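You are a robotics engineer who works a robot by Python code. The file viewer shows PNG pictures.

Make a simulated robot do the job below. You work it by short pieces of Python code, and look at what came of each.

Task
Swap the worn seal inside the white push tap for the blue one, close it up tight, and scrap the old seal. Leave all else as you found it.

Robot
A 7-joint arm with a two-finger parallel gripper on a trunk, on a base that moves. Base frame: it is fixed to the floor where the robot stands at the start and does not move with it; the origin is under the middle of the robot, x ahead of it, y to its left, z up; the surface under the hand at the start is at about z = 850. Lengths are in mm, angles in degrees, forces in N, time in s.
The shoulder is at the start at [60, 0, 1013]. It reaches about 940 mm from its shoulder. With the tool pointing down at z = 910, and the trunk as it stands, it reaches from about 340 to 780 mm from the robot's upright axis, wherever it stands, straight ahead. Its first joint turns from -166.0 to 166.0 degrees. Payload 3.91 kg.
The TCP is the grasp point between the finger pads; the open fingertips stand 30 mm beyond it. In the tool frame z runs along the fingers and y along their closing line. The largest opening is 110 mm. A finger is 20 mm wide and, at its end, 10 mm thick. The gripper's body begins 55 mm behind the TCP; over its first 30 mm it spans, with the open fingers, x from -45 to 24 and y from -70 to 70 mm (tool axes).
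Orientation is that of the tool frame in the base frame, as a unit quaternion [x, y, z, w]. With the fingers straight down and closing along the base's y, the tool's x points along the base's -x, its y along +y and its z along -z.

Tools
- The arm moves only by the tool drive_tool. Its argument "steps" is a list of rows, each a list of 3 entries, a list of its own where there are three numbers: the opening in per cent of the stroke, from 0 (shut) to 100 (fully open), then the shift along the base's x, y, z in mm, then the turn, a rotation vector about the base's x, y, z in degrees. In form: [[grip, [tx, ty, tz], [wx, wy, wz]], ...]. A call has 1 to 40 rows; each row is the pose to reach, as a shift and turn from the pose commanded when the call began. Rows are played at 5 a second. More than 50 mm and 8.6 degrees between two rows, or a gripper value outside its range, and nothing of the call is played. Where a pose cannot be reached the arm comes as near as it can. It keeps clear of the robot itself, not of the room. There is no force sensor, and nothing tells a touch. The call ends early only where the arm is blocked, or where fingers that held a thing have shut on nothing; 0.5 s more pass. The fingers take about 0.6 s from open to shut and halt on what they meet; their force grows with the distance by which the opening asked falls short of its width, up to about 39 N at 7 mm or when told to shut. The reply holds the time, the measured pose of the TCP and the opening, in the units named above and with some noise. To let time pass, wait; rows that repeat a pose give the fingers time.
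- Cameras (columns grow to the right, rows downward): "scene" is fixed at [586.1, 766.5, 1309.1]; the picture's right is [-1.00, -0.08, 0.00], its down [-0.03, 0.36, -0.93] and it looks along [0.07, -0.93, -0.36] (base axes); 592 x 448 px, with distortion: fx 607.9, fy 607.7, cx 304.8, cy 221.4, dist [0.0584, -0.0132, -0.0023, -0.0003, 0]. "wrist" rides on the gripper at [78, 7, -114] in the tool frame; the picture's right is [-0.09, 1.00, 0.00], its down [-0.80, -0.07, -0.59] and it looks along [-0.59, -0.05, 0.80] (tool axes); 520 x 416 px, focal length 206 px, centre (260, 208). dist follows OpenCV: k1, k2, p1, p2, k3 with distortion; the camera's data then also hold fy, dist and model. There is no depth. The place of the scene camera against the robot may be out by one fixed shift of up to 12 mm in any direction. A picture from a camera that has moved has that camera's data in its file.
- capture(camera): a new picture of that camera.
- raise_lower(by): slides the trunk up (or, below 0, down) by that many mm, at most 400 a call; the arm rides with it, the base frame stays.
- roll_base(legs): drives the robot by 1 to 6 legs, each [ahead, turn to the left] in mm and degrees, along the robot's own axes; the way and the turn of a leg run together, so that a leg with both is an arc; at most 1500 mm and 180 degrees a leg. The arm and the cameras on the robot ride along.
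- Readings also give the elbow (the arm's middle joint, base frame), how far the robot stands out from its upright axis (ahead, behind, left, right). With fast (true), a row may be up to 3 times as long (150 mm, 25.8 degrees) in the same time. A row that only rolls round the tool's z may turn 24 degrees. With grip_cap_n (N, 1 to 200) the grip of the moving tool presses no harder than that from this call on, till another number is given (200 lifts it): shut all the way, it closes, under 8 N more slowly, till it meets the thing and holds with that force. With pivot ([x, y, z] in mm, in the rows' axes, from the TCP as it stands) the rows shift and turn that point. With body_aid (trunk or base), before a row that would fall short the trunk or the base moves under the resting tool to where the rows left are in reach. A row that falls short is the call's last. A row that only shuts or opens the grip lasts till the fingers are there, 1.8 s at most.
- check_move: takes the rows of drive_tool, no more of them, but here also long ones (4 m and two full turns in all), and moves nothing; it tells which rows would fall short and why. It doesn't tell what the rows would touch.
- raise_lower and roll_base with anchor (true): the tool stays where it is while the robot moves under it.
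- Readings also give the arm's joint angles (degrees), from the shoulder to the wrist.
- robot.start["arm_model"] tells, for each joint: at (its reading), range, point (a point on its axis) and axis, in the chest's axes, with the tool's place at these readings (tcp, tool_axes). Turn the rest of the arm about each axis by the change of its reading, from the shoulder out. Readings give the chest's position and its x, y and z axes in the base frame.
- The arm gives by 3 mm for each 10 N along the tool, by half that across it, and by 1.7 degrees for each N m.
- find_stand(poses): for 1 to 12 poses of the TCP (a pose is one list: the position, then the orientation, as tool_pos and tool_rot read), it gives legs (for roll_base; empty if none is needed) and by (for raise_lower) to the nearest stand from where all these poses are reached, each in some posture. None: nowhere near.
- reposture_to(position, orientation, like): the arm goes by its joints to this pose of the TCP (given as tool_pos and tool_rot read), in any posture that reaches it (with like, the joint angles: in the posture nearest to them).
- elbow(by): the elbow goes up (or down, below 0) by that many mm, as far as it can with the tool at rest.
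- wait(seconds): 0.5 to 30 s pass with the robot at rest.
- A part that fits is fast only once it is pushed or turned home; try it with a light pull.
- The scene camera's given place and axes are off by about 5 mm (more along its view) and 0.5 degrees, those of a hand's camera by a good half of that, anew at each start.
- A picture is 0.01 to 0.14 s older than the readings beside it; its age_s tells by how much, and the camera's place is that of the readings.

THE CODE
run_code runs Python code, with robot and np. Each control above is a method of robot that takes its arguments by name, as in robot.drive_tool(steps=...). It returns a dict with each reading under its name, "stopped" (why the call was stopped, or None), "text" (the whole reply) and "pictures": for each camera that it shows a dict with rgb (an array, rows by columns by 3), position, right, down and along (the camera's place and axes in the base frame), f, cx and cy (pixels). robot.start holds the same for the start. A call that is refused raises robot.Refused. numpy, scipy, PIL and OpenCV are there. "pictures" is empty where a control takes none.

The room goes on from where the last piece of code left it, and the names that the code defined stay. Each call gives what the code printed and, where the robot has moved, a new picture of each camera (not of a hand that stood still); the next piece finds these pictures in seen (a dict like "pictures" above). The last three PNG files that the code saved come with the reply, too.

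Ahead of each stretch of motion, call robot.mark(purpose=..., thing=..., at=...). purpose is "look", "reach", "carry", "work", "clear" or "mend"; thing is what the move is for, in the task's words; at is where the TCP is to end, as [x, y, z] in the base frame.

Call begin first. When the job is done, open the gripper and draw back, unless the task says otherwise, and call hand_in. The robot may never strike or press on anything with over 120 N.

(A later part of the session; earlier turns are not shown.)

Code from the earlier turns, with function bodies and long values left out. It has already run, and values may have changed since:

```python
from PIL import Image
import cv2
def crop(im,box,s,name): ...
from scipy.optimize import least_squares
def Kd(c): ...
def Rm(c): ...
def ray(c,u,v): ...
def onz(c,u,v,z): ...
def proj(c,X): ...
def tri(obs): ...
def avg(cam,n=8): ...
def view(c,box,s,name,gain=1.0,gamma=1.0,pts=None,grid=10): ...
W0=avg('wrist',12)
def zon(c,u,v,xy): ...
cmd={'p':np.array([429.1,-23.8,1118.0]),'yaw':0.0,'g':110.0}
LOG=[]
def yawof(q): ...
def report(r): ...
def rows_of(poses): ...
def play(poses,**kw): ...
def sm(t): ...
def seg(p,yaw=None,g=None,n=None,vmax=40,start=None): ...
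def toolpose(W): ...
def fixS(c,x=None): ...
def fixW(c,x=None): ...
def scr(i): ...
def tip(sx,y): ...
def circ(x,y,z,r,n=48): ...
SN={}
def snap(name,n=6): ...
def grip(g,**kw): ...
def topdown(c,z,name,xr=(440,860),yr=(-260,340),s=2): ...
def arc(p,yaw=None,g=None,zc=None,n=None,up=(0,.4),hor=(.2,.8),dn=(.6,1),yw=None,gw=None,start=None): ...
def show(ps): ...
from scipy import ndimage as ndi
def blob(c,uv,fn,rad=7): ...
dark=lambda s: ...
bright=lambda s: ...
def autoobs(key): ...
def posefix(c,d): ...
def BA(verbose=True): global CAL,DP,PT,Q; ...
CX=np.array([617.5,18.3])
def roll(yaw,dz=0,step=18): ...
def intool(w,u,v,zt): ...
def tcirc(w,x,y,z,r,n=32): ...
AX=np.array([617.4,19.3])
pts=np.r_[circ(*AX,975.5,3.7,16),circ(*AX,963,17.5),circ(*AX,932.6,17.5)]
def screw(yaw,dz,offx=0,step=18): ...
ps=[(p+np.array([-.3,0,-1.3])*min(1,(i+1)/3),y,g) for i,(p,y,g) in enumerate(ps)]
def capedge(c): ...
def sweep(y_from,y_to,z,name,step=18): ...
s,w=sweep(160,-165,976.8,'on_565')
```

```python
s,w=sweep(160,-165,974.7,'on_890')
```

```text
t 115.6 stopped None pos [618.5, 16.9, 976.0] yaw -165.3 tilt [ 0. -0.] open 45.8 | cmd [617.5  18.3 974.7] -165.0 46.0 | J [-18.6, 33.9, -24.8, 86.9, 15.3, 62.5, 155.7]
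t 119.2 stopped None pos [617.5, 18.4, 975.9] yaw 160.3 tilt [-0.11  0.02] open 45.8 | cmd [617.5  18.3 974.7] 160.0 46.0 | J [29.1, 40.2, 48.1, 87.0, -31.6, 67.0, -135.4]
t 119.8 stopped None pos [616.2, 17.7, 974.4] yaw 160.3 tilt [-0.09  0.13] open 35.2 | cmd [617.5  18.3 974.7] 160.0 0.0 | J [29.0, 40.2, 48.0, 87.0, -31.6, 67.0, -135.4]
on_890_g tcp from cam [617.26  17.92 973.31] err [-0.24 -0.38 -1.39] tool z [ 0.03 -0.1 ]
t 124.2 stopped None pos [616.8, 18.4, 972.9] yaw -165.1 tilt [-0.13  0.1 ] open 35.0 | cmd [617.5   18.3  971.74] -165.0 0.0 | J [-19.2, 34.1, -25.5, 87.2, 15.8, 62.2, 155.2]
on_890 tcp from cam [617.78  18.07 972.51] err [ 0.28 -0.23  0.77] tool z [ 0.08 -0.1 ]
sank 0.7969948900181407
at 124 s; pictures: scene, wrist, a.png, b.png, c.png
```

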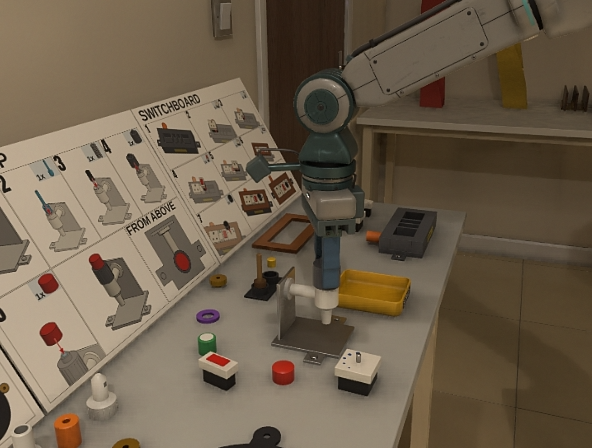

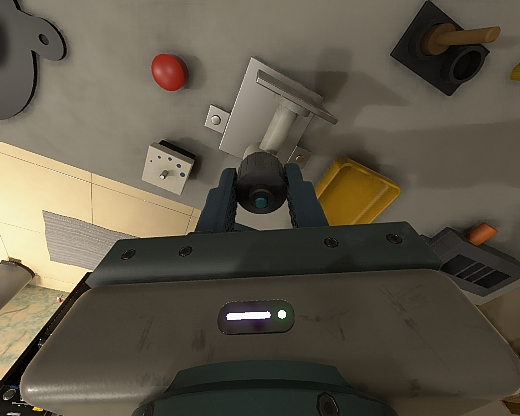

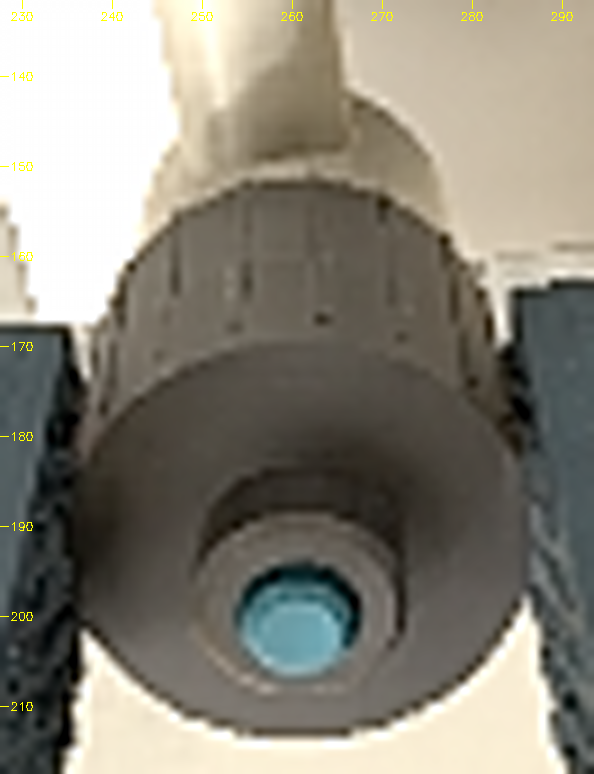

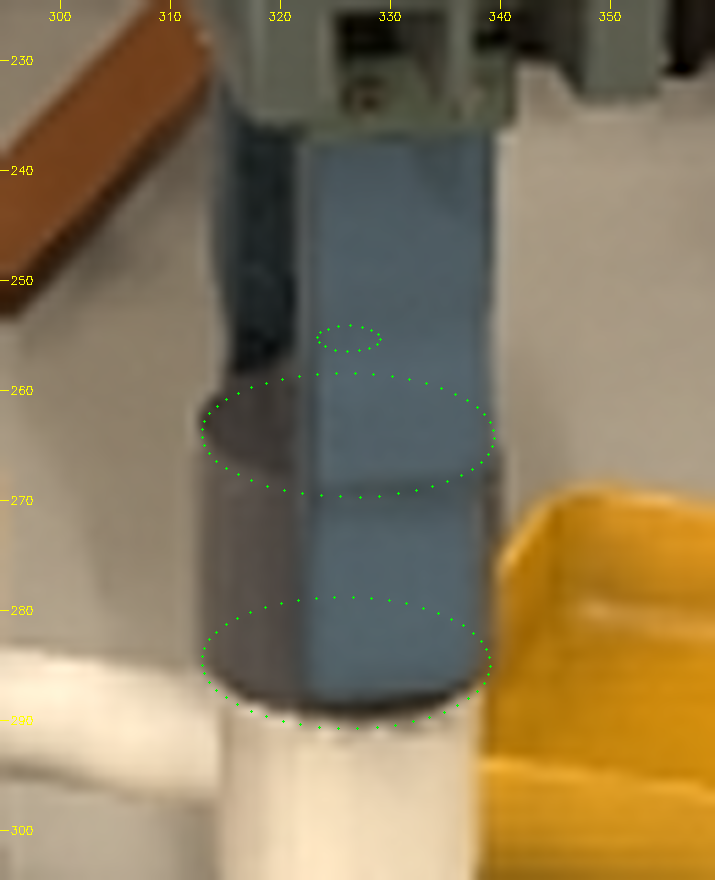

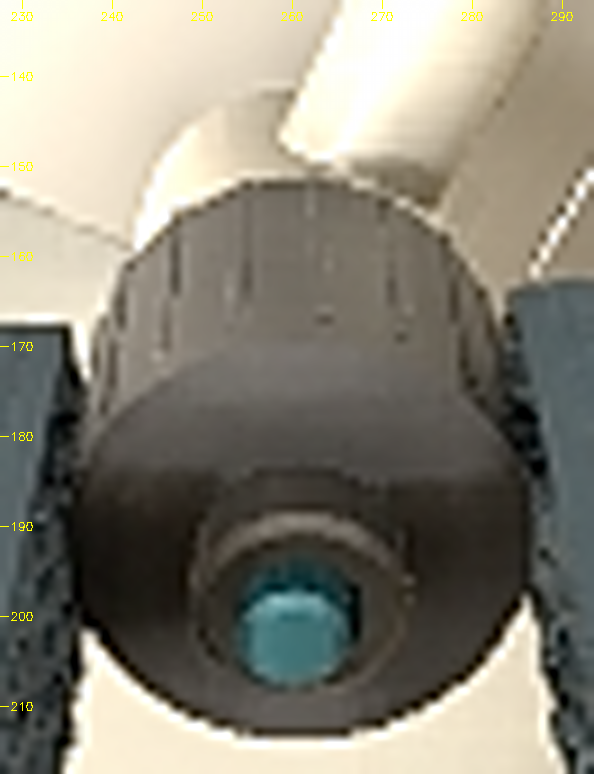

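```python
s,w=sweep(125,-25,972.8,'on_1040')
def strip(c):
    w=fixW(c);a=np.radians(np.linspace(-60,60,241));o=[]
    for zt in np.linspace(14,34,9):
        P=w['tcp']+np.c_[17.6*np.cos(a),17.6*np.sin(a),np.full(len(a),zt)]@w['Rt'].T;uv=proj(w,P)
        o.append(ndi.map_coordinates(c['rgb'].mean(2),[uv[:,1],uv[:,0]],order=1))
    return np.array(o)
ST=[strip(SN['on_1040_g'][1]),strip(SN['on_1040'][1])]
lag=yawof(LOG[-1][1]['tool_rot'])[0]-cmd['yaw']
while lag<0.9 and cmd['yaw']>-145:
    r=play(roll(cmd['yaw']-24,-.15,12))
    lag=(yawof(r['tool_rot'])[0]-cmd['yaw']+180)%360-180
    nm='on_%d'%(890+125-cmd['yaw']);s,w=snap(nm);ST.append(strip(SN[nm][1]));print('lag',lag)
    if r['stopped']: break
im=np.vstack([np.vstack([(x-ndi.uniform_filter1d(x,41,axis=1))*12+128,np.zeros((1,241))]) for x in ST])
Image.fromarray(cv2.resize(np.clip(im,0,255).astype(np.uint8),None,fx=4,fy=6,interpolation=cv2.INTER_NEAREST)).save('a.png')
view(s,(295,225,360,305),11,'b.png',1.5,pts=pts)
view(w,(228,132,294,218),9,'c.png',2,.8)
```

```text
t 124.7 stopped None pos [617.9, 19.8, 972.9] yaw -165.2 tilt [-0.13  0.1 ] open 45.6 | cmd [617.5  18.3 972.8] -165.0 46.0 | J [-19.3, 34.1, -25.5, 87.2, 15.8, 62.2, 155.5]
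t 128.3 stopped None pos [617.5, 16.7, 972.9] yaw 125.0 tilt [-0.  0.] open 45.6 | cmd [617.5  18.3 972.8] 125.0 46.0 | J [24.4, 37.5, 39.9, 87.0, -25.6, 64.8, -104.3]
t 129.2 stopped None pos [617.2, 16.5, 972.6] yaw 125.1 tilt [0.05 0.1 ] open 35.0 | cmd [617.5  18.3 972.8] 125.0 0.0 | J [24.4, 37.5, 39.9, 87.1, -25.7, 64.9, -104.5]
on_1040_g tcp from cam [617.33  19.25 971.65] err [-0.17  0.95 -1.15] tool z [-0.06 -0.16]
t 131.6 stopped None pos [616.4, 17.8, 972.4] yaw -25.3 tilt [ 0.06 -0.25] open 35.0 | cmd [617.5   18.3  971.06] -25.0 0.0 | J [1.6, 32.2, 4.9, 87.1, -2.7, 60.9, 29.1]
on_1040 tcp from cam [617.27  18.53 970.99] err [-0.23  0.23 -0.07] tool z [-0.09  0.15]
sank 0.6567888109059368
t 132.5 stopped None pos [616.4, 17.8, 972.3] yaw -49.2 tilt [-0.1  -0.21] open 35.0 | cmd [617.5   18.3  970.91] -49.0 0.0 | J [-1.0, 32.1, 1.2, 87.2, -0.4, 60.6, 51.4]
on_1064 tcp from cam [617.78  18.72 970.85] err [ 0.28  0.42 -0.06] tool z [0.03 0.25]
lag -0.18182744500180092
t 133.4 stopped None pos [616.4, 17.8, 972.1] yaw -72.6 tilt [-0.2  -0.28] open 35.0 | cmd [617.5   18.3  970.76] -73.0 0.0 | J [-4.7, 32.1, -4.3, 87.3, 2.9, 60.5, 72.4]
on_1088 tcp from cam [617.35  18.72 971.21] err [-0.15  0.42  0.46] tool z [0.15 0.25]
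lag 0.4065741022737086
t 134.3 stopped None pos [616.4, 17.5, 971.9] yaw -96.2 tilt [ 0. -0.] open 34.8 | cmd [617.5   18.3  970.61] -97.0 0.0 | J [-8.5, 32.4, -9.7, 87.2, 6.0, 60.9, 93.4]
on_1112 tcp from cam [617.09  18.45 970.67] err [-0.41  0.15  0.06] tool z [-0.08  0.11]
lag 0.8381282268537689
t 135.3 stopped None pos [618.8, 19.3, 971.4] yaw -120.9 tilt [ 0. -0.] open 35.1 | cmd [617.5   18.3  970.46] -121.0 0.0 | J [-12.5, 32.9, -15.4, 87.1, 9.5, 61.2, 115.6]
on_1136 tcp from cam [618.56  19.41 971.08] err [1.06 1.11 0.62] tool z [ 0.   -0.08]
lag 0.07756451911620843
t 136.2 stopped None pos [617.1, 18.0, 971.5] yaw -144.5 tilt [0.07 0.14] open 35.1 | cmd [617.5   18.3  970.31] -145.0 0.0 | J [-16.1, 33.6, -20.9, 87.2, 12.9, 61.8, 136.9]
on_1160 tcp from cam [617.21  19.82 970.42] err [-0.29  1.52  0.12] tool z [-0.1  0. ]
lag 0.5285534356499397
at 136 s; pictures: scene, wrist, a.png, b.png, c.png
```

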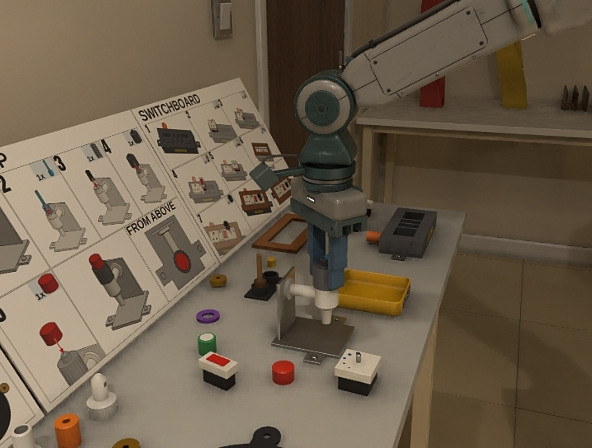

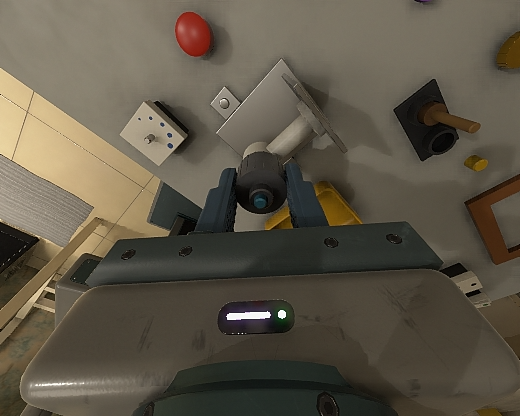

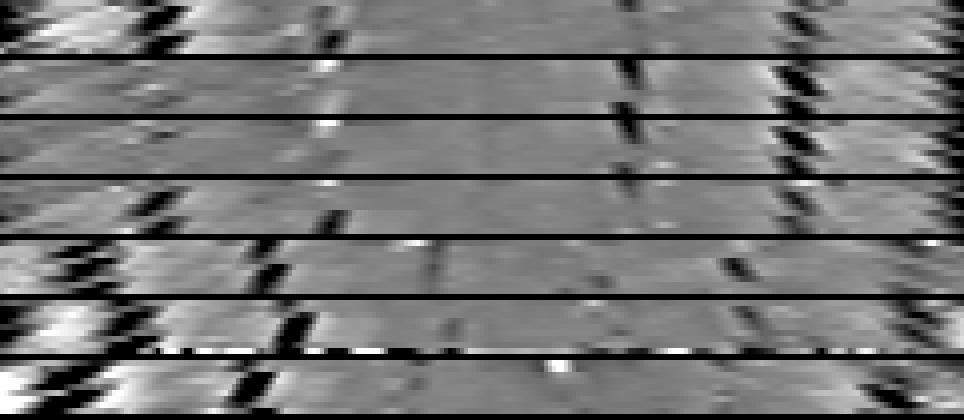

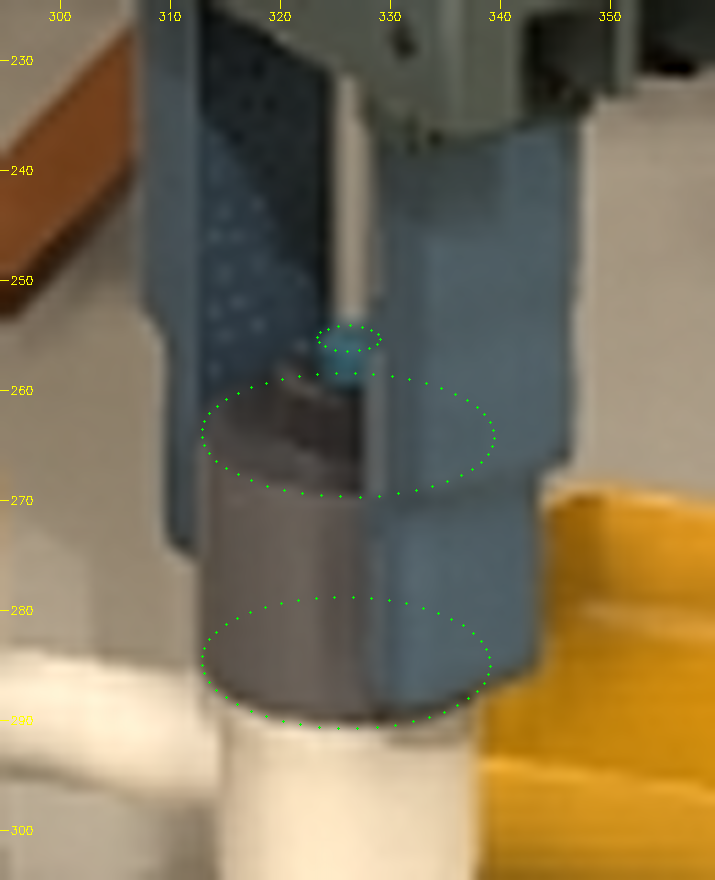

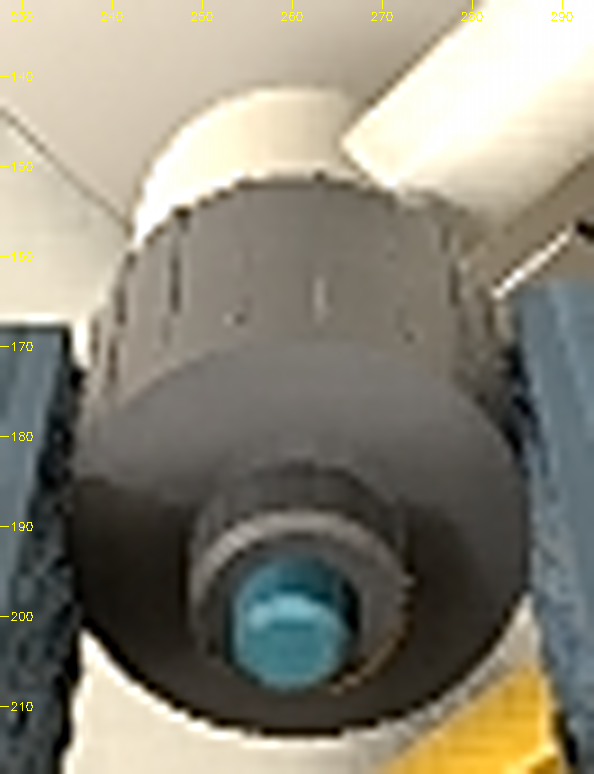

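```python
def phase(nm):
    c=SN[nm][1];w=fixW(c)
    x=strip(c);x=np.abs(x-ndi.median_filter(x,size=(1,31))).mean(0)[30:-30];a=np.linspace(-60,60,241)[30:-30]
    z=(x*np.exp(1j*2*np.pi*a/20)).sum();ph=np.angle(z)/2/np.pi*20
    yaw=np.degrees(np.arctan2(-w['Rt'][1,0],-w['Rt'][0,0]))
    return round(ph,1),round(yaw,1),round((yaw-ph)%20,1),round(abs(z)/x.sum(),2)
for nm in ['cap_pre','cap_grip','cap_256','cap_346','cap_grip2','cap_616','cap_grip3','cap_886','cap_grip4','cap_1101','cap_down','cap_grip5','cap_set','on_240','on_565_g','on_565','on_890_g','on_890','on_1040_g','on_1040','on_1064','on_1088','on_1112','on_1136','on_1160']: print(nm,phase(nm))
ims=[]
for nm in ['cap_grip','on_1088','on_1112','on_1136','on_1160']:
    view(SN[nm][1],(234,145,288,215),5,'t.png',2,.8,grid=0);ims.append(np.array(Image.open('t.png')))
Image.fromarray(np.hstack(ims)).save('a.png')
import os;os.remove('t.png')
```

```text
cap_pre (np.float64(-2.0), np.float64(-165.9), np.float64(16.1), np.float64(0.6))
cap_grip (np.float64(-0.9), np.float64(-165.8), np.float64(15.1), np.float64(0.62))
cap_256 (np.float64(-0.5), np.float64(90.2), np.float64(10.7), np.float64(0.59))
cap_346 (np.float64(-0.8), np.float64(179.8), np.float64(0.6), np.float64(0.58))
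cap_grip2 (np.float64(-9.6), np.float64(-90.3), np.float64(19.3), np.float64(0.48))
cap_616 (np.float64(9.6), np.float64(-179.9), np.float64(10.5), np.float64(0.41))
cap_grip3 (np.float64(-0.4), np.float64(-90.3), np.float64(10.0), np.float64(0.6))
cap_886 (np.float64(-0.5), np.float64(-179.7), np.float64(0.9), np.float64(0.58))
cap_grip4 (np.float64(0.6), np.float64(-140.1), np.float64(19.3), np.float64(0.57))
cap_1101 (np.float64(0.1), np.float64(75.2), np.float64(15.2), np.float64(0.56))
cap_down (np.float64(-0.2), np.float64(75.1), np.float64(15.3), np.float64(0.54))
cap_grip5 (np.float64(-0.5), np.float64(74.9), np.float64(15.4), np.float64(0.58))
cap_set (np.float64(-0.3), np.float64(74.8), np.float64(15.1), np.float64(0.54))
on_240 (np.float64(0.6), np.float64(-165.0), np.float64(14.4), np.float64(0.64))
on_565_g (np.float64(3.6), np.float64(160.1), np.float64(16.5), np.float64(0.59))
on_565 (np.float64(4.4), np.float64(-165.4), np.float64(10.2), np.float64(0.59))
on_890_g (np.float64(-9.4), np.float64(160.2), np.float64(9.6), np.float64(0.38))
on_890 (np.float64(-8.9), np.float64(-165.2), np.float64(3.7), np.float64(0.43))
on_1040_g (np.float64(0.5), np.float64(125.0), np.float64(4.5), np.float64(0.56))
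on_1040 (np.float64(-1.0), np.float64(-25.4), np.float64(15.6), np.float64(0.63))
on_1064 (np.float64(-0.7), np.float64(-49.2), np.float64(11.4), np.float64(0.63))
on_1088 (np.float64(-0.0), np.float64(-72.8), np.float64(7.2), np.float64(0.62))
on_1112 (np.float64(-6.3), np.float64(-96.2), np.float64(10.1), np.float64(0.58))
on_1136 (np.float64(-2.9), np.float64(-120.8), np.float64(2.1), np.float64(0.44))
on_1160 (np.float64(-8.2), np.float64(-144.7), np.float64(3.5), np.float64(0.5))
at 136 s; pictures: a.png
```

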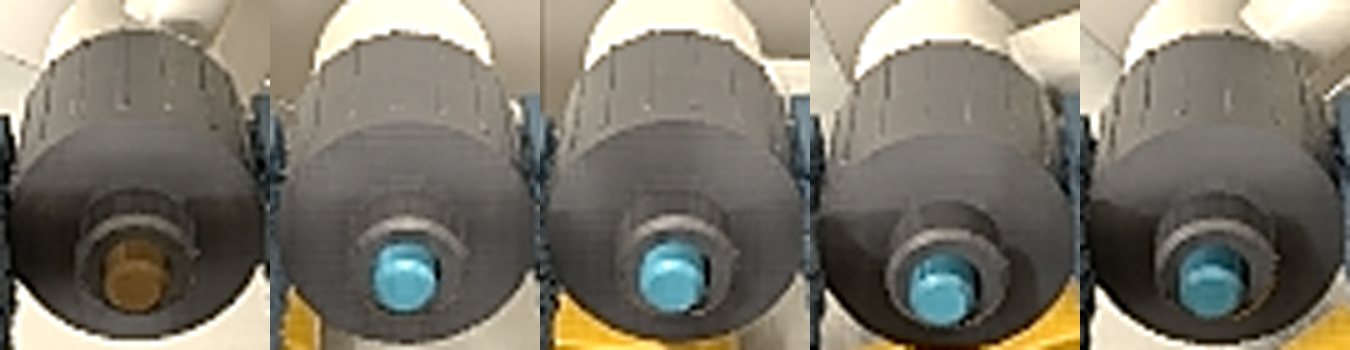

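```python
robot.mark(purpose='clear',thing='grey screw cap of the tap',at=[*CX,971.5])
play([(np.array([*CX,971.5]),cmd['yaw'],48)])
robot.mark(purpose='reach',thing='red push button of the tap',at=[665.3,111.4,883])
ps=arc([665.3,111.4,905],-90,44,zc=1018,up=(0,.3),hor=(.22,.7),dn=(.52,1),yw=(.1,.7),n=15)
play(ps)
s,w=snap('btn_above2')
B2=PT['btn2'][:2]
pts=np.r_[circ(*B2,865.6,13.8),circ(*B2,848.3,13.8)]
view(s,(250,325,320,400),11,'a.png',1.6,pts=pts)
view(w,(228,132,294,205),11,'b.png',1.8,.8,pts=pts)
```

```text
t 136.8 stopped None pos [618.4, 18.6, 973.3] yaw -145.1 tilt [0.07 0.14] open 48.0 | cmd [617.5  18.3 971.5] -145.0 48.0 | J [-16.3, 33.7, -21.0, 86.8, 13.0, 62.1, 137.5]
t 140.3 stopped None pos [664.8, 112.4, 906.6] yaw -90.0 tilt [0.08 0.08] open 45.3 | cmd [665.3 111.4 905. ] -90.0 44.0 | J [-15.6, 45.2, -8.4, 75.5, 6.8, 59.9, 96.1]
btn_above2 tcp from cam [664.34 113.79 904.2 ] err [-0.96  2.39 -0.8 ] tool z [-0.1  -0.07]
at 140 s; pictures: scene, wrist, a.png, b.png
```

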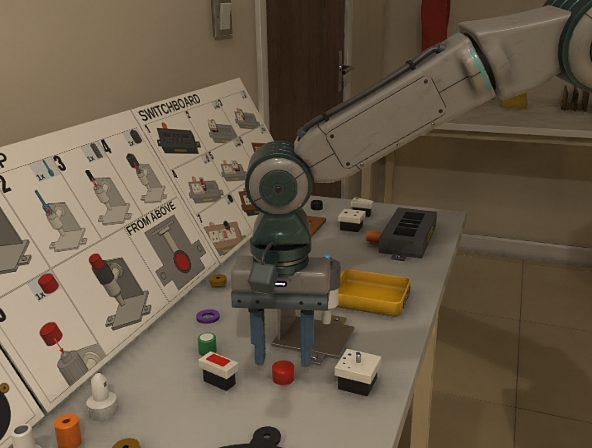

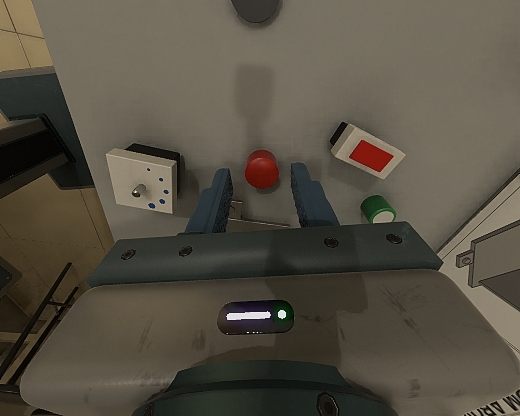

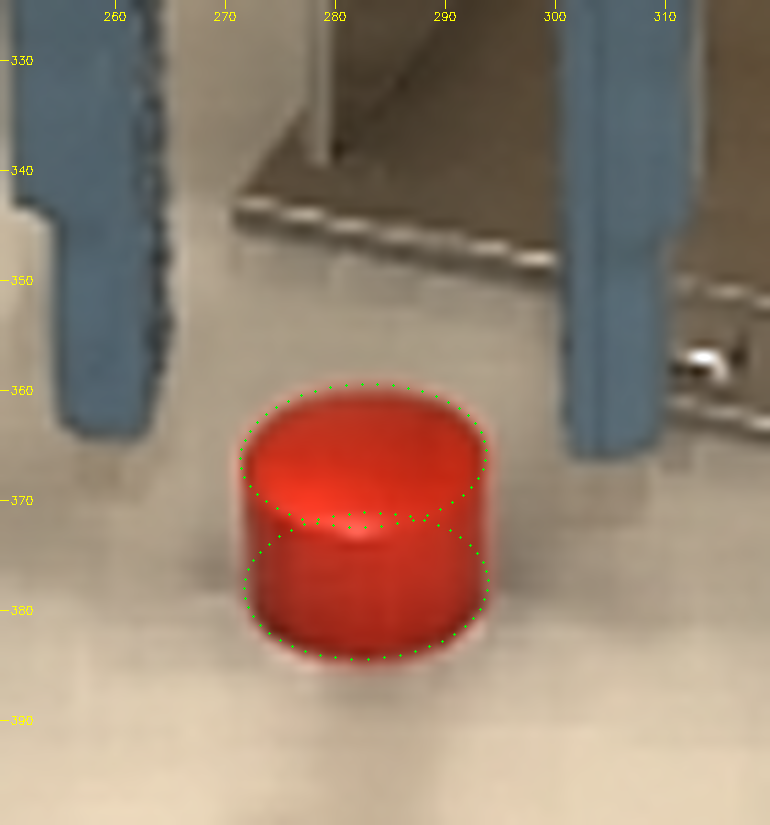

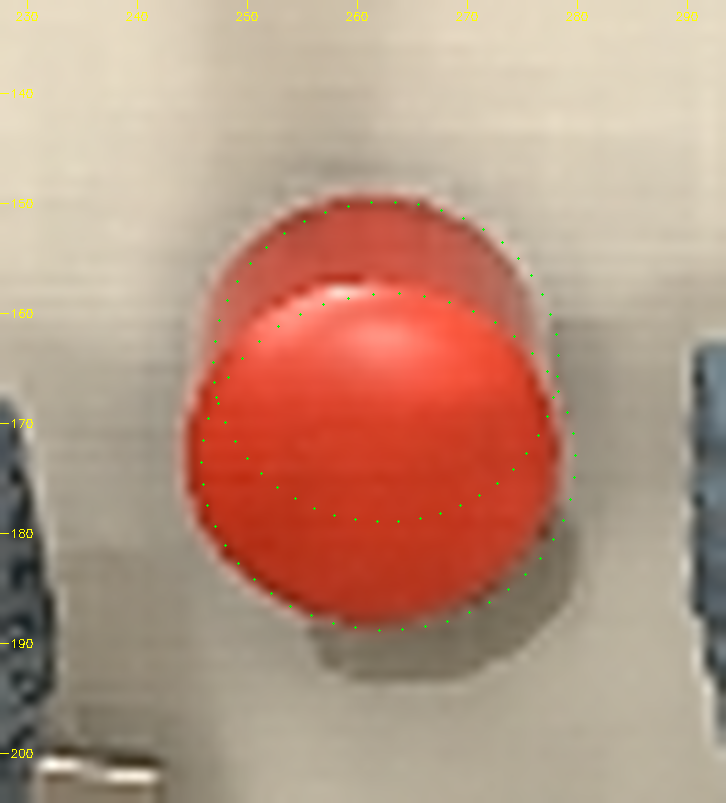

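```python
t=intool(w,261.3,173.2,w['tcp'][2]-865.6);d=w['Rt']@t;print(t,d)
G=np.array([665.3+d[0],111.4+d[1],883])
robot.mark(purpose='reach',thing='red push button of the tap',at=G.tolist())
play(seg(G,g=38,n=4))
grip(0)
s,w=snap('btn_grip2')
robot.mark(purpose='carry',thing='red push button of the tap',at=[617.5,18.5,997])
ps=arc([617.6,18.4,1017],zc=1028,up=(0,.55),hor=(.3,.9),dn=(.78,1),n=14)
play(ps)
s,w=snap('btn_over')
pts=np.r_[circ(*AX,975.5,3.7,16),circ(*AX,963,17.5),circ(*AX,932.6,17.5),tcirc(w,0,0,34,13.8),tcirc(w,0,0,16.7,13.8)]
view(s,(298,215,358,300),11,'b.png',1.5,pts=pts)
view(w,(228,122,294,210),11,'c.png',1.8,.8,pts=pts)
view(fixS(SN['btn_up'][0]),(298,215,358,300),11,'a.png',1.5,pts=pts[:112])
```

```text
[-1.05  0.54 38.6 ] [  0.47  -1.09 -38.6 ]
t 141.5 stopped None pos [666.3, 109.8, 883.4] yaw -90.0 tilt [0.08 0.08] open 38.3 | cmd [665.77 110.31 883.  ] -90.0 38.0 | J [-15.3, 46.8, -8.3, 76.5, 7.1, 57.3, 95.7]
t 142.0 stopped None pos [665.3, 109.7, 884.2] yaw -90.0 tilt [0.08 0.08] open 26.7 | cmd [665.77 110.31 883.  ] -90.0 0.0 | J [-15.3, 46.7, -8.3, 76.5, 7.1, 57.4, 95.7]
btn_grip2 tcp from cam [665.49 110.46 884.53] err [-0.28  0.15  1.53] tool z [-0.01 -0.02]
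t 145.1 stopped None pos [617.4, 19.1, 1018.7] yaw -90.0 tilt [0.08 0.08] open 26.7 | cmd [ 617.6   18.4 1017. ] -90.0 0.0 | J [-8.2, 30.0, -9.2, 83.2, 4.9, 67.3, 88.3]
btn_over tcp from cam [ 618.53   18.81 1017.65] err [0.93 0.41 0.65] tool z [-0.18  0.06]
at 145 s; pictures: scene, wrist, b.png, c.png, a.png
```

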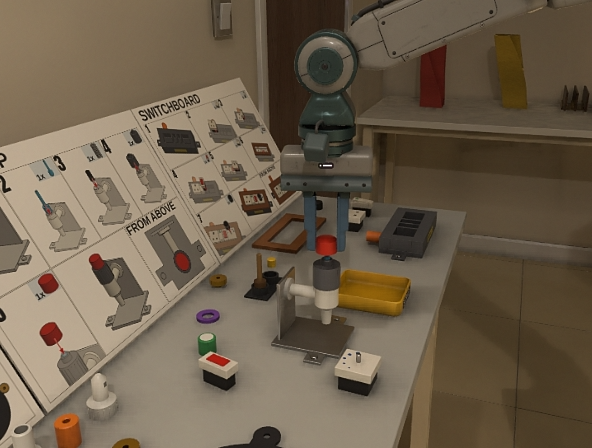

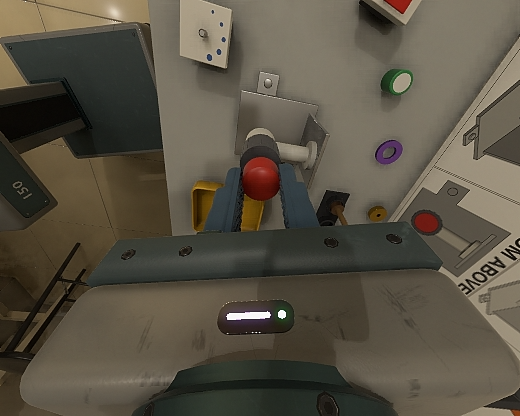

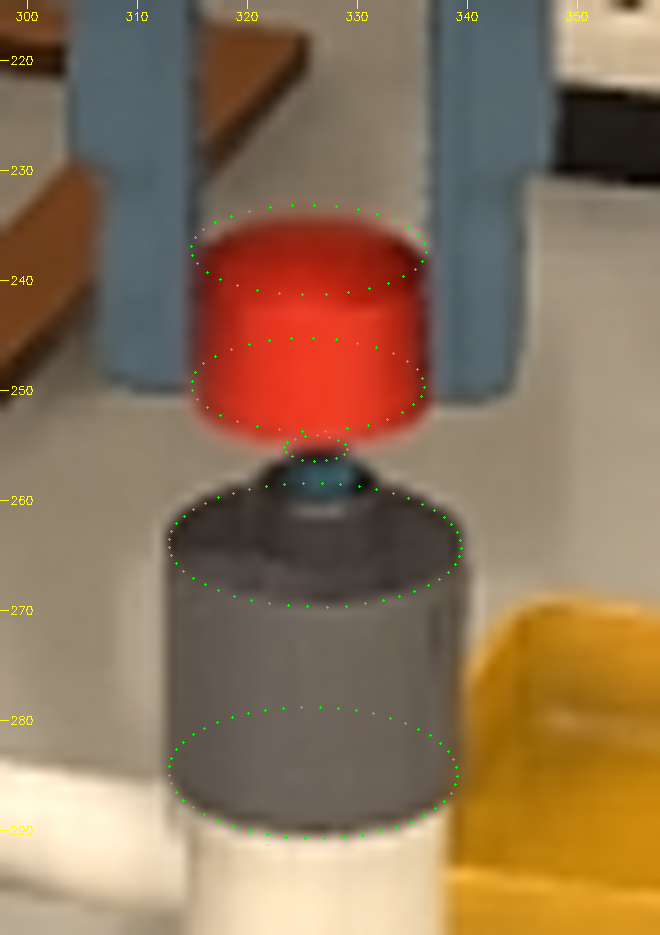

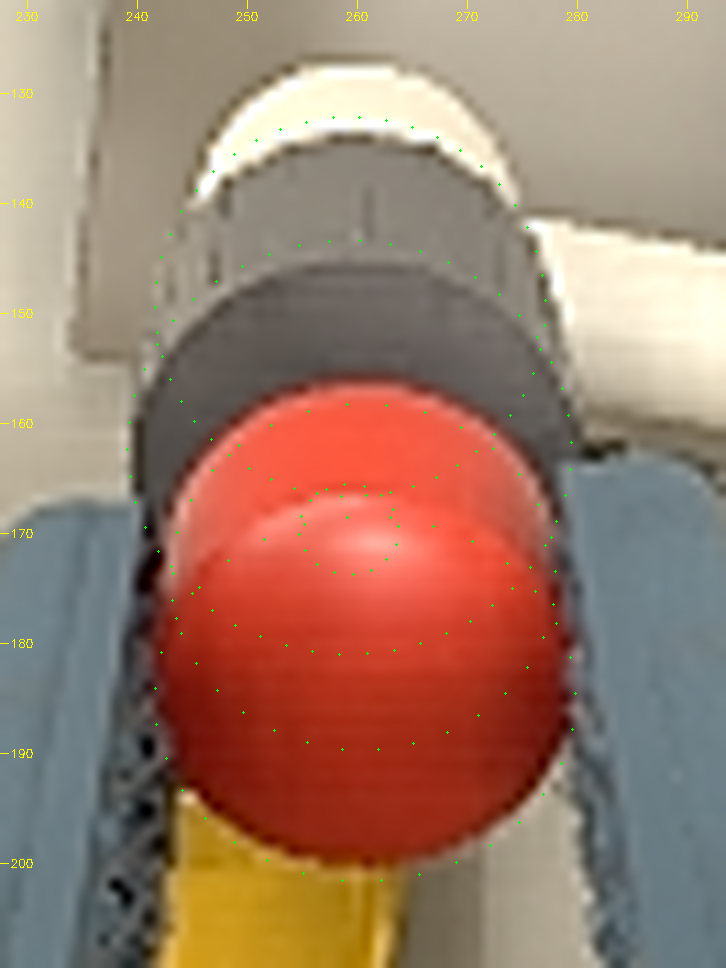

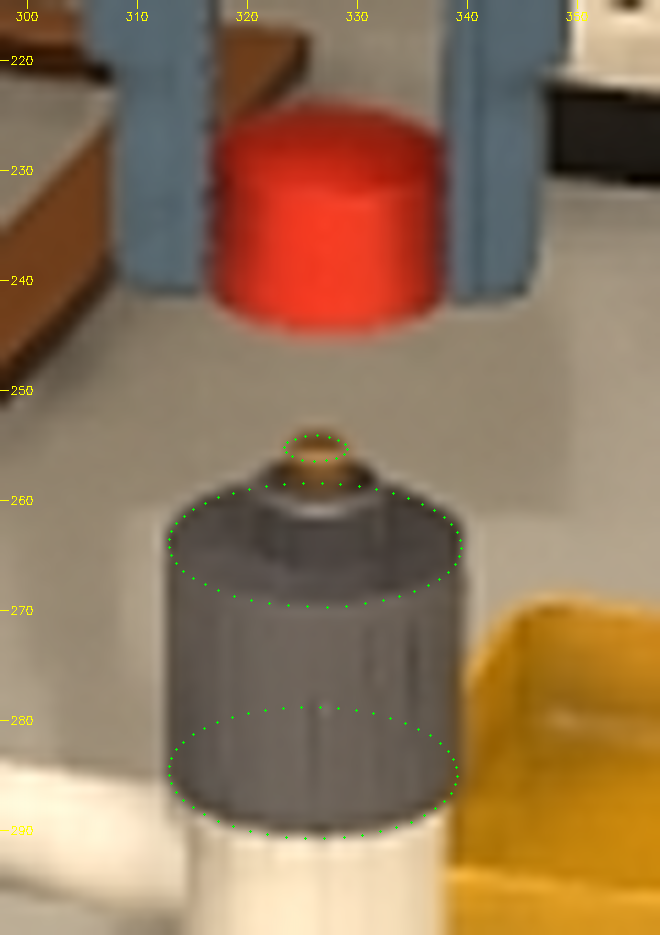

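```python
def edge(c,u,v0,rng=2.5,hw=2):
    im=c['rgb'];vs=np.arange(v0-rng,v0+rng,.05)
    pr=np.mean([[ndi.map_coordinates(im[...,k],[vs,np.full(len(vs),u+du)],order=3) for k in range(3)] for du in range(-hw,hw+1)],0)
    g=np.linalg.norm(np.gradient(pr,axis=1),axis=0);g=np.clip(g-g.max()*.4,0,None);return (g*vs).sum()/g.sum()
E={}
for nm,wv,sv in [('btn_grip',(134.5,142.3,155.5,159,202.5),(247.2,268.3)),('btn_up',(123.3,128.7,139.3,159,202.5),(223.8,244.8)),('btn_over',(127.3,133.6,145.3,156.2,200.4),(234.3,255))]:
    S_,W_,_=SN[nm];E[nm]=(np.array([edge(W_,260.3,v,1.8) for v in wv]),np.array([edge(S_,326.5,v,2) for v in sv]));print(nm,E[nm])
view(SN['btn_grip'][1],(228,122,294,210),9,'c.png',1.8,.8)
def measure(nm,sk=None):
    S_,W_,_=SN[nm];s_=fixS(S_);w_=fixW(W_)
    sc=[blob(s_,proj(s_,w_['tcp']+w_['Rt']@scr(i)(Q))[0],dark,4) for i in range(4)]
    lm={}
    for n in ['d1','d2','d3','d4','d5','green']:
        uv=proj(w_,PT[n])[0];b=blob(w_,uv,bright if n=='green' else dark,14 if n=='green' else 7)
        if b is not None and np.hypot(*(np.array(b)-uv))<4: lm[n]=b
    def res(d):
        w2=fixW(posefix(W_,d));o=[d/np.array([.8,.8,.8,.2,.2,.2])]
        o+=[(proj(s_,w2['tcp']+w2['Rt']@scr(i)(Q))[0]-sc[i])/.15 for i in range(4) if sc[i]]
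        o+=[(proj(w2,PT[n])[0]-b)/.15 for n,b in lm.items()]
        return np.concatenate(o)
    return fixW(posefix(W_,least_squares(res,np.zeros(6)).x))
for nm in E:
    w2=measure(nm);s_=fixS(SN[nm][0]);ev,sv=E[nm]
    ys=[onz(w2,260.3,v,z)[1] for v,z in zip(ev[:3],(904.5,932.6,963))]
    near=tri([(w2,260.3,ev[3]),(s_,326.5,sv[1])])[0];far=tri([(w2,260.3,ev[4]),(s_,326.5,sv[0])])[0]
    print(nm,'tcp',w2['tcp'],'tap edges y',np.array(ys),'button near',near,'far',far,'mid',(near+far)/2)
```

```text
btn_grip (array([132.88, 140.68, 154.47, 159.37, 202.62]), array([247.34, 268.7 ]))
btn_up (array([123.51, 128.61, 139.55, 159.28, 202.53]), array([224.06, 244.7 ]))
btn_over (array([127.5 , 133.52, 145.49, 156.5 , 200.43]), array([234.41, 255.35]))
btn_grip tcp [617.31  19.96 997.09] tap edges y [34.55 36.46 36.54] button near [617.14  32.25 962.19] far [616.75   6.02 981.25] mid [616.95  19.13 971.72]
btn_up tcp [ 616.23   19.2  1029.6 ] tap edges y [34.47 36.88 36.19] button near [616.79  32.36 996.17] far [ 616.38    6.06 1014.51] mid [ 616.59   19.21 1005.34]
btn_over tcp [ 617.98   19.88 1017.06] tap edges y [34.38 36.63 36.15] button near [617.64  34.51 982.14] far [ 617.22    7.29 1000.23] mid [617.43  20.9  991.19]
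at 145 s; pictures: c.png
```

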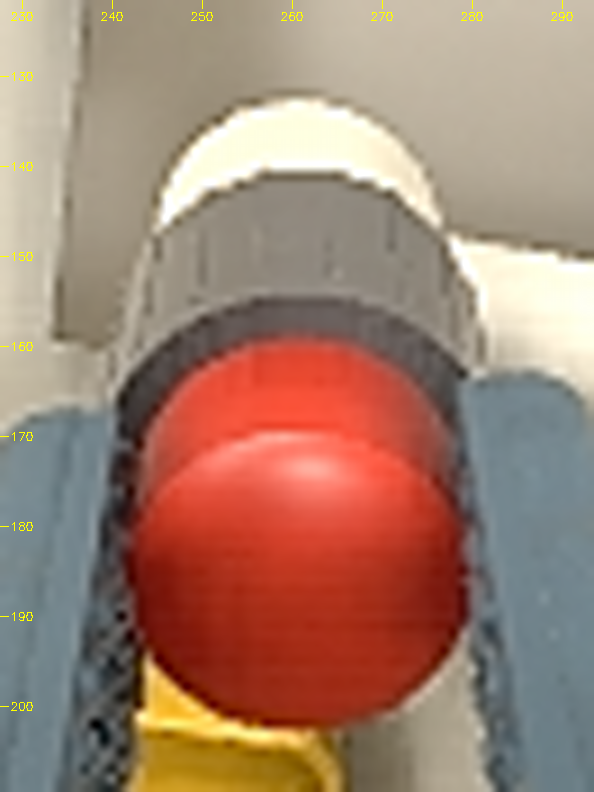

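```python
BX=np.array([617.2,16.5])
robot.mark(purpose='work',thing='red push button of the tap',at=[*BX,997.5])
ps=[(np.array([617.3,17.0,1016]),-90,0)]+[(np.array([*BX,z]),-90,0) for z in (1013.5,1010.5,1007.5,1005,1002.5,1000,997.5,995.5,993.5,992.5)]
r=play(ps)
s,w=snap('btn_press')
def btnstate(nm):
    S_,W_,_=SN[nm];w2=measure(nm)
    print('tcp',w2['tcp'],'wrist edges',edge(W_,260.3,157,2.5),edge(W_,260.3,201,2.5),'scene edges',edge(S_,326.5,246.5,3),edge(S_,326.5,267.8,3),'(home 247.34 268.7)')
btnstate('btn_press')
view(s,(298,225,358,300),11,'b.png',1.5)
view(w,(228,122,294,210),9,'c.png',1.8,.8)
```

```text
t 147.5 stopped None pos [616.6, 17.2, 999.0] yaw -90.0 tilt [-0.08  0.08] open 26.7 | cmd [617.2  16.5 992.5] -90.0 0.0 | J [-8.1, 30.9, -9.2, 85.1, 5.1, 64.5, 88.0]
btn_press tcp from cam [617.57  17.09 997.97] err [0.37 0.59 5.47] tool z [ 0.06 -0.06]
tcp [617.26  17.93 997.89] wrist edges 156.71768026381278 200.43232082561929 scene edges 247.37198581372536 268.78380536865455 (home 247.34 268.7)
at 148 s; pictures: scene, wrist, b.png, c.png
```

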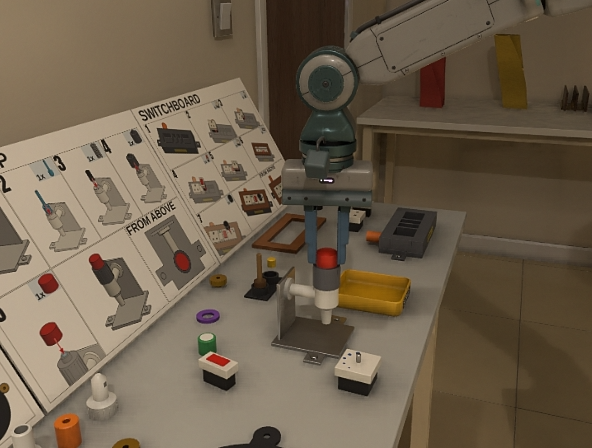

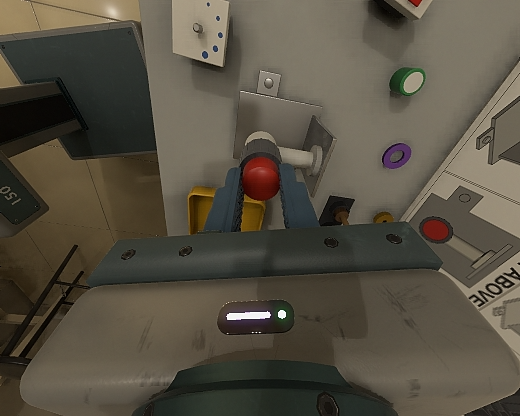

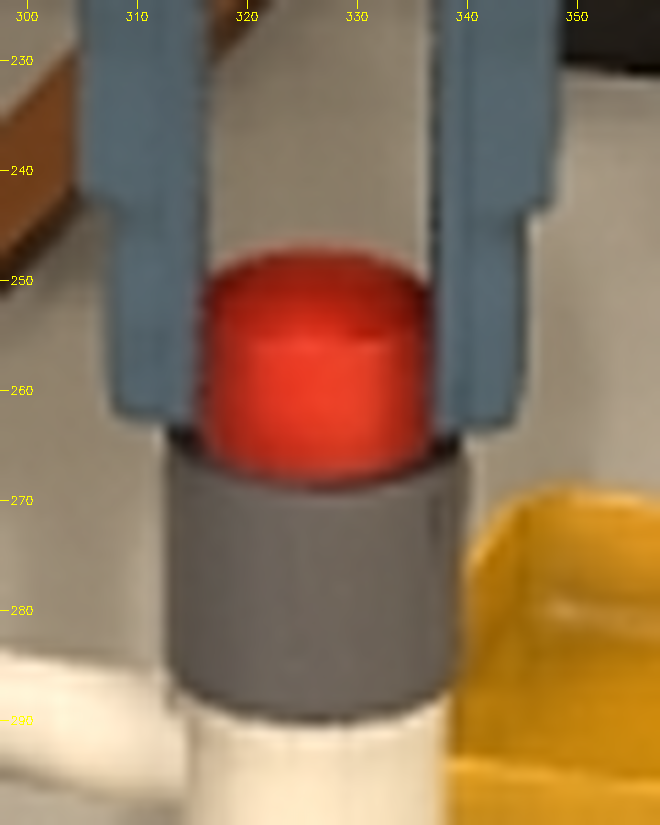

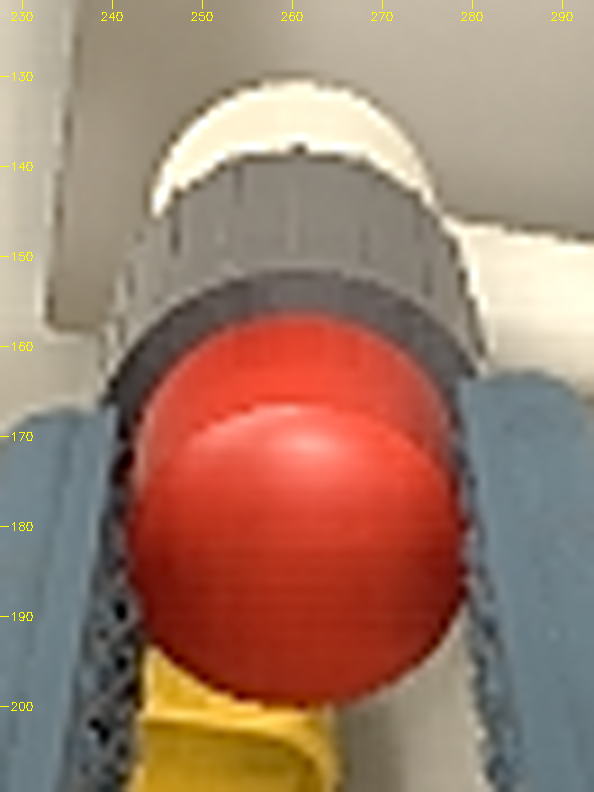

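```python
robot.mark(purpose='work',thing='red push button of the tap',at=[*BX,999.6])
r=play([(np.array([*BX,z]),-90,0) for z in (995,997.5,999,999.6)])
s,w=snap('btn_pull')
btnstate('btn_pull')
```

```text
t 148.4 stopped None pos [616.7, 17.2, 999.1] yaw -90.0 tilt [0.24 0.08] open 26.7 | cmd [617.2  16.5 999.6] -90.0 0.0 | J [-8.1, 30.8, -9.2, 85.0, 5.1, 64.7, 88.0]
btn_pull tcp from cam [617.2   18.12 998.91] err [ 0.    1.62 -0.69] tool z [-0.13 -0.14]
tcp [617.21  18.22 998.07] wrist edges 156.73068100992228 200.4553856493188 scene edges 247.36989502950914 268.775513528109 (home 247.34 268.7)
at 148 s; pictures: scene, wrist
```

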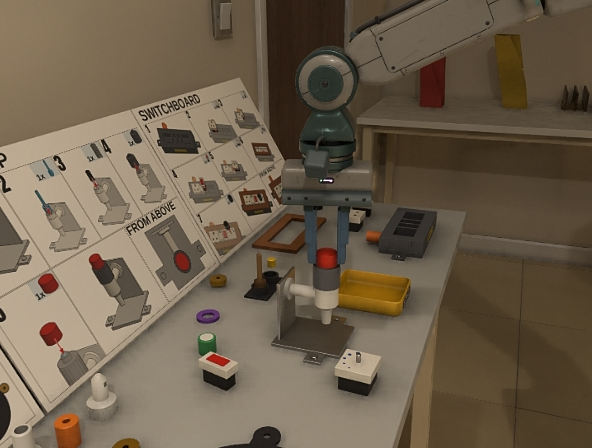

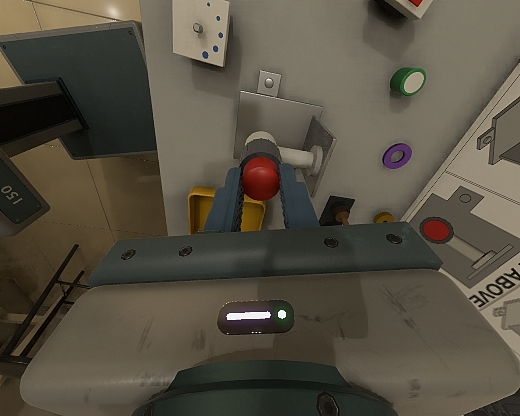

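```python
robot.mark(purpose='work',thing='red push button of the tap',at=[*BX,1000.4])
r=play([(np.array([*BX,1000.4]),-90,0)])
s,w=snap('btn_pull2')
btnstate('btn_pull2')
if edge(SN['btn_pull2'][0],326.5,246.5,3)>247.2:
    robot.mark(purpose='clear',thing='red push button of the tap',at=[*BX,1000.4])
    grip(42)
    s,w=snap('btn_free')
    btnstate('btn_free')
view(s,(298,225,358,300),11,'b.png',1.5)
```

```text
t 148.7 stopped None pos [616.7, 17.2, 999.1] yaw -90.0 tilt [0.24 0.08] open 26.7 | cmd [ 617.2   16.5 1000.4] -90.0 0.0 | J [-8.1, 30.8, -9.2, 85.0, 5.1, 64.7, 88.0]
btn_pull2 tcp from cam [617.32  18.11 998.92] err [ 0.12  1.61 -1.48] tool z [-0.17 -0.15]
tcp [617.28  18.25 998.1 ] wrist edges 156.7389397056779 200.46907803557392 scene edges 247.3781319460314 268.7630034789049 (home 247.34 268.7)
t 149.3 stopped None pos [617.4, 16.6, 1001.9] yaw -90.0 tilt [0.24 0.08] open 42.3 | cmd [ 617.2   16.5 1000.4] -90.0 42.0 | J [-8.1, 30.8, -9.2, 84.8, 5.1, 65.0, 88.0]
btn_free tcp from cam [ 618.06   17.12 1002.01] err [0.86 0.62 1.61] tool z [-0.18 -0.14]
tcp [ 617.51   18.37 1000.4 ] wrist edges 155.74444239571895 199.1275584890207 scene edges 247.36482135055314 268.9187223309493 (home 247.34 268.7)
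at 149 s; pictures: scene, wrist, b.png
```

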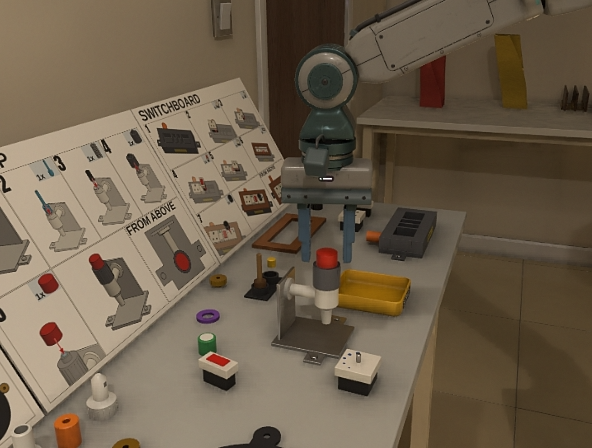

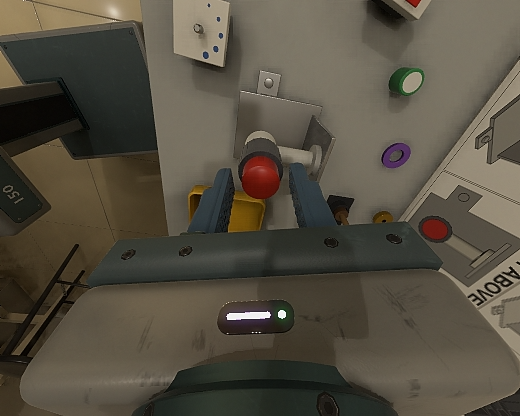

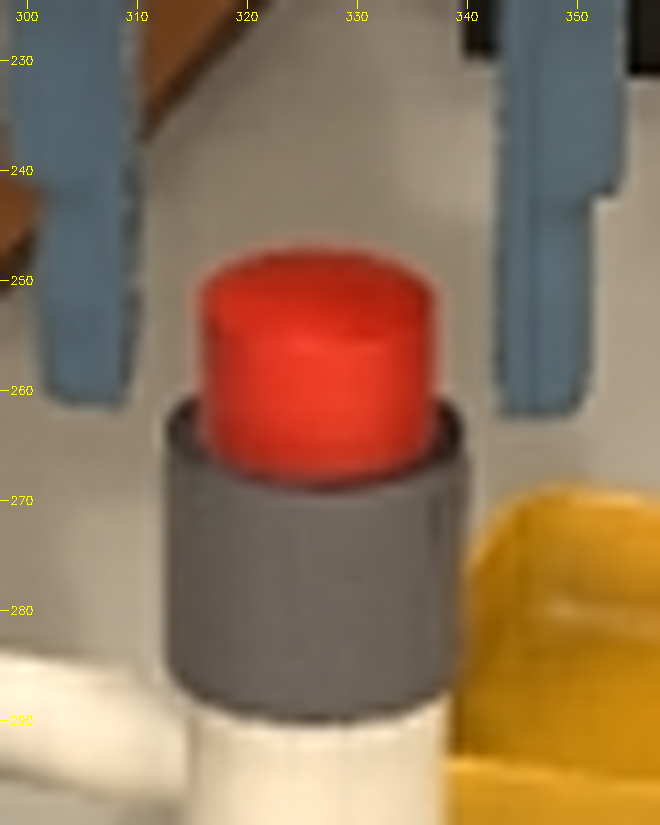

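```python
w0=fixW(posefix(W0,DP['W0']))
cs=np.array([onz(w0,*a,875) for a in [(202.5,156.5),(249.5,162.5),(243,208.3),(201.5,203)]]);print(cs,cs.mean(0))
# rectify the label on the tray's front wall
A,B=cs[1],cs[0];tt,zz=np.meshgrid(np.linspace(0,1,800),np.linspace(878,846,300))
P=A[None,None]*(1-tt[...,None])+B[None,None]*tt[...,None];P[...,2]=zz
uv=proj(w0,P.reshape(-1,3)).reshape(300,800,2).astype(np.float32)
Image.fromarray(np.clip(cv2.remap(w0['rgb'].astype(np.float32),uv[...,0],uv[...,1],cv2.INTER_CUBIC)*2,0,255).astype(np.uint8)).save('a.png')
OG=np.array([728.2,-108.8,928])
robot.mark(purpose='reach',thing='old seal',at=OG.tolist())
ps=arc(OG+[0,0,8],-15,26,zc=1024,up=(0,.28),hor=(.18,.72),dn=(.5,1),yw=(.12,.78),n=17)
ps=ps[:-1]+[(OG+[0,0,5],-15,26),(OG,-15,26)]
print(len(ps),robot.check_move(steps=rows_of(ps))['text'])
play(ps)
s,w=snap('old_pre2')
view(s,(235,215,355,305),8,'b.png',1.5)
view(w,(228,132,294,210),10,'c.png',2.2,.8,pts=np.r_[tcirc(w,0,0,10,3.6),tcirc(w,0,0,55.5,9.4)])
```

```text
[[ 492.79 -132.2   875.  ]
 [ 511.27  -48.99  875.  ]
 [ 614.74  -74.5   875.  ]
 [ 593.67 -159.59  875.  ]] [ 553.11 -103.82  875.  ]
18 every row is in reach
t 153.3 stopped None pos [729.1, -109.2, 928.1] yaw -15.2 tilt [ 0.21 -0.14] open 26.5 | cmd [ 728.2 -108.8  928. ] -15.0 26.0 | J [11.0, 55.1, 4.1, 52.1, -3.5, 73.2, 7.5]
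old_pre2 tcp from cam [ 729.2  -108.65  927.81] err [ 1.    0.15 -0.19] tool z [-0.31 -0.01]
at 153 s; pictures: scene, wrist, a.png, b.png, c.png
```

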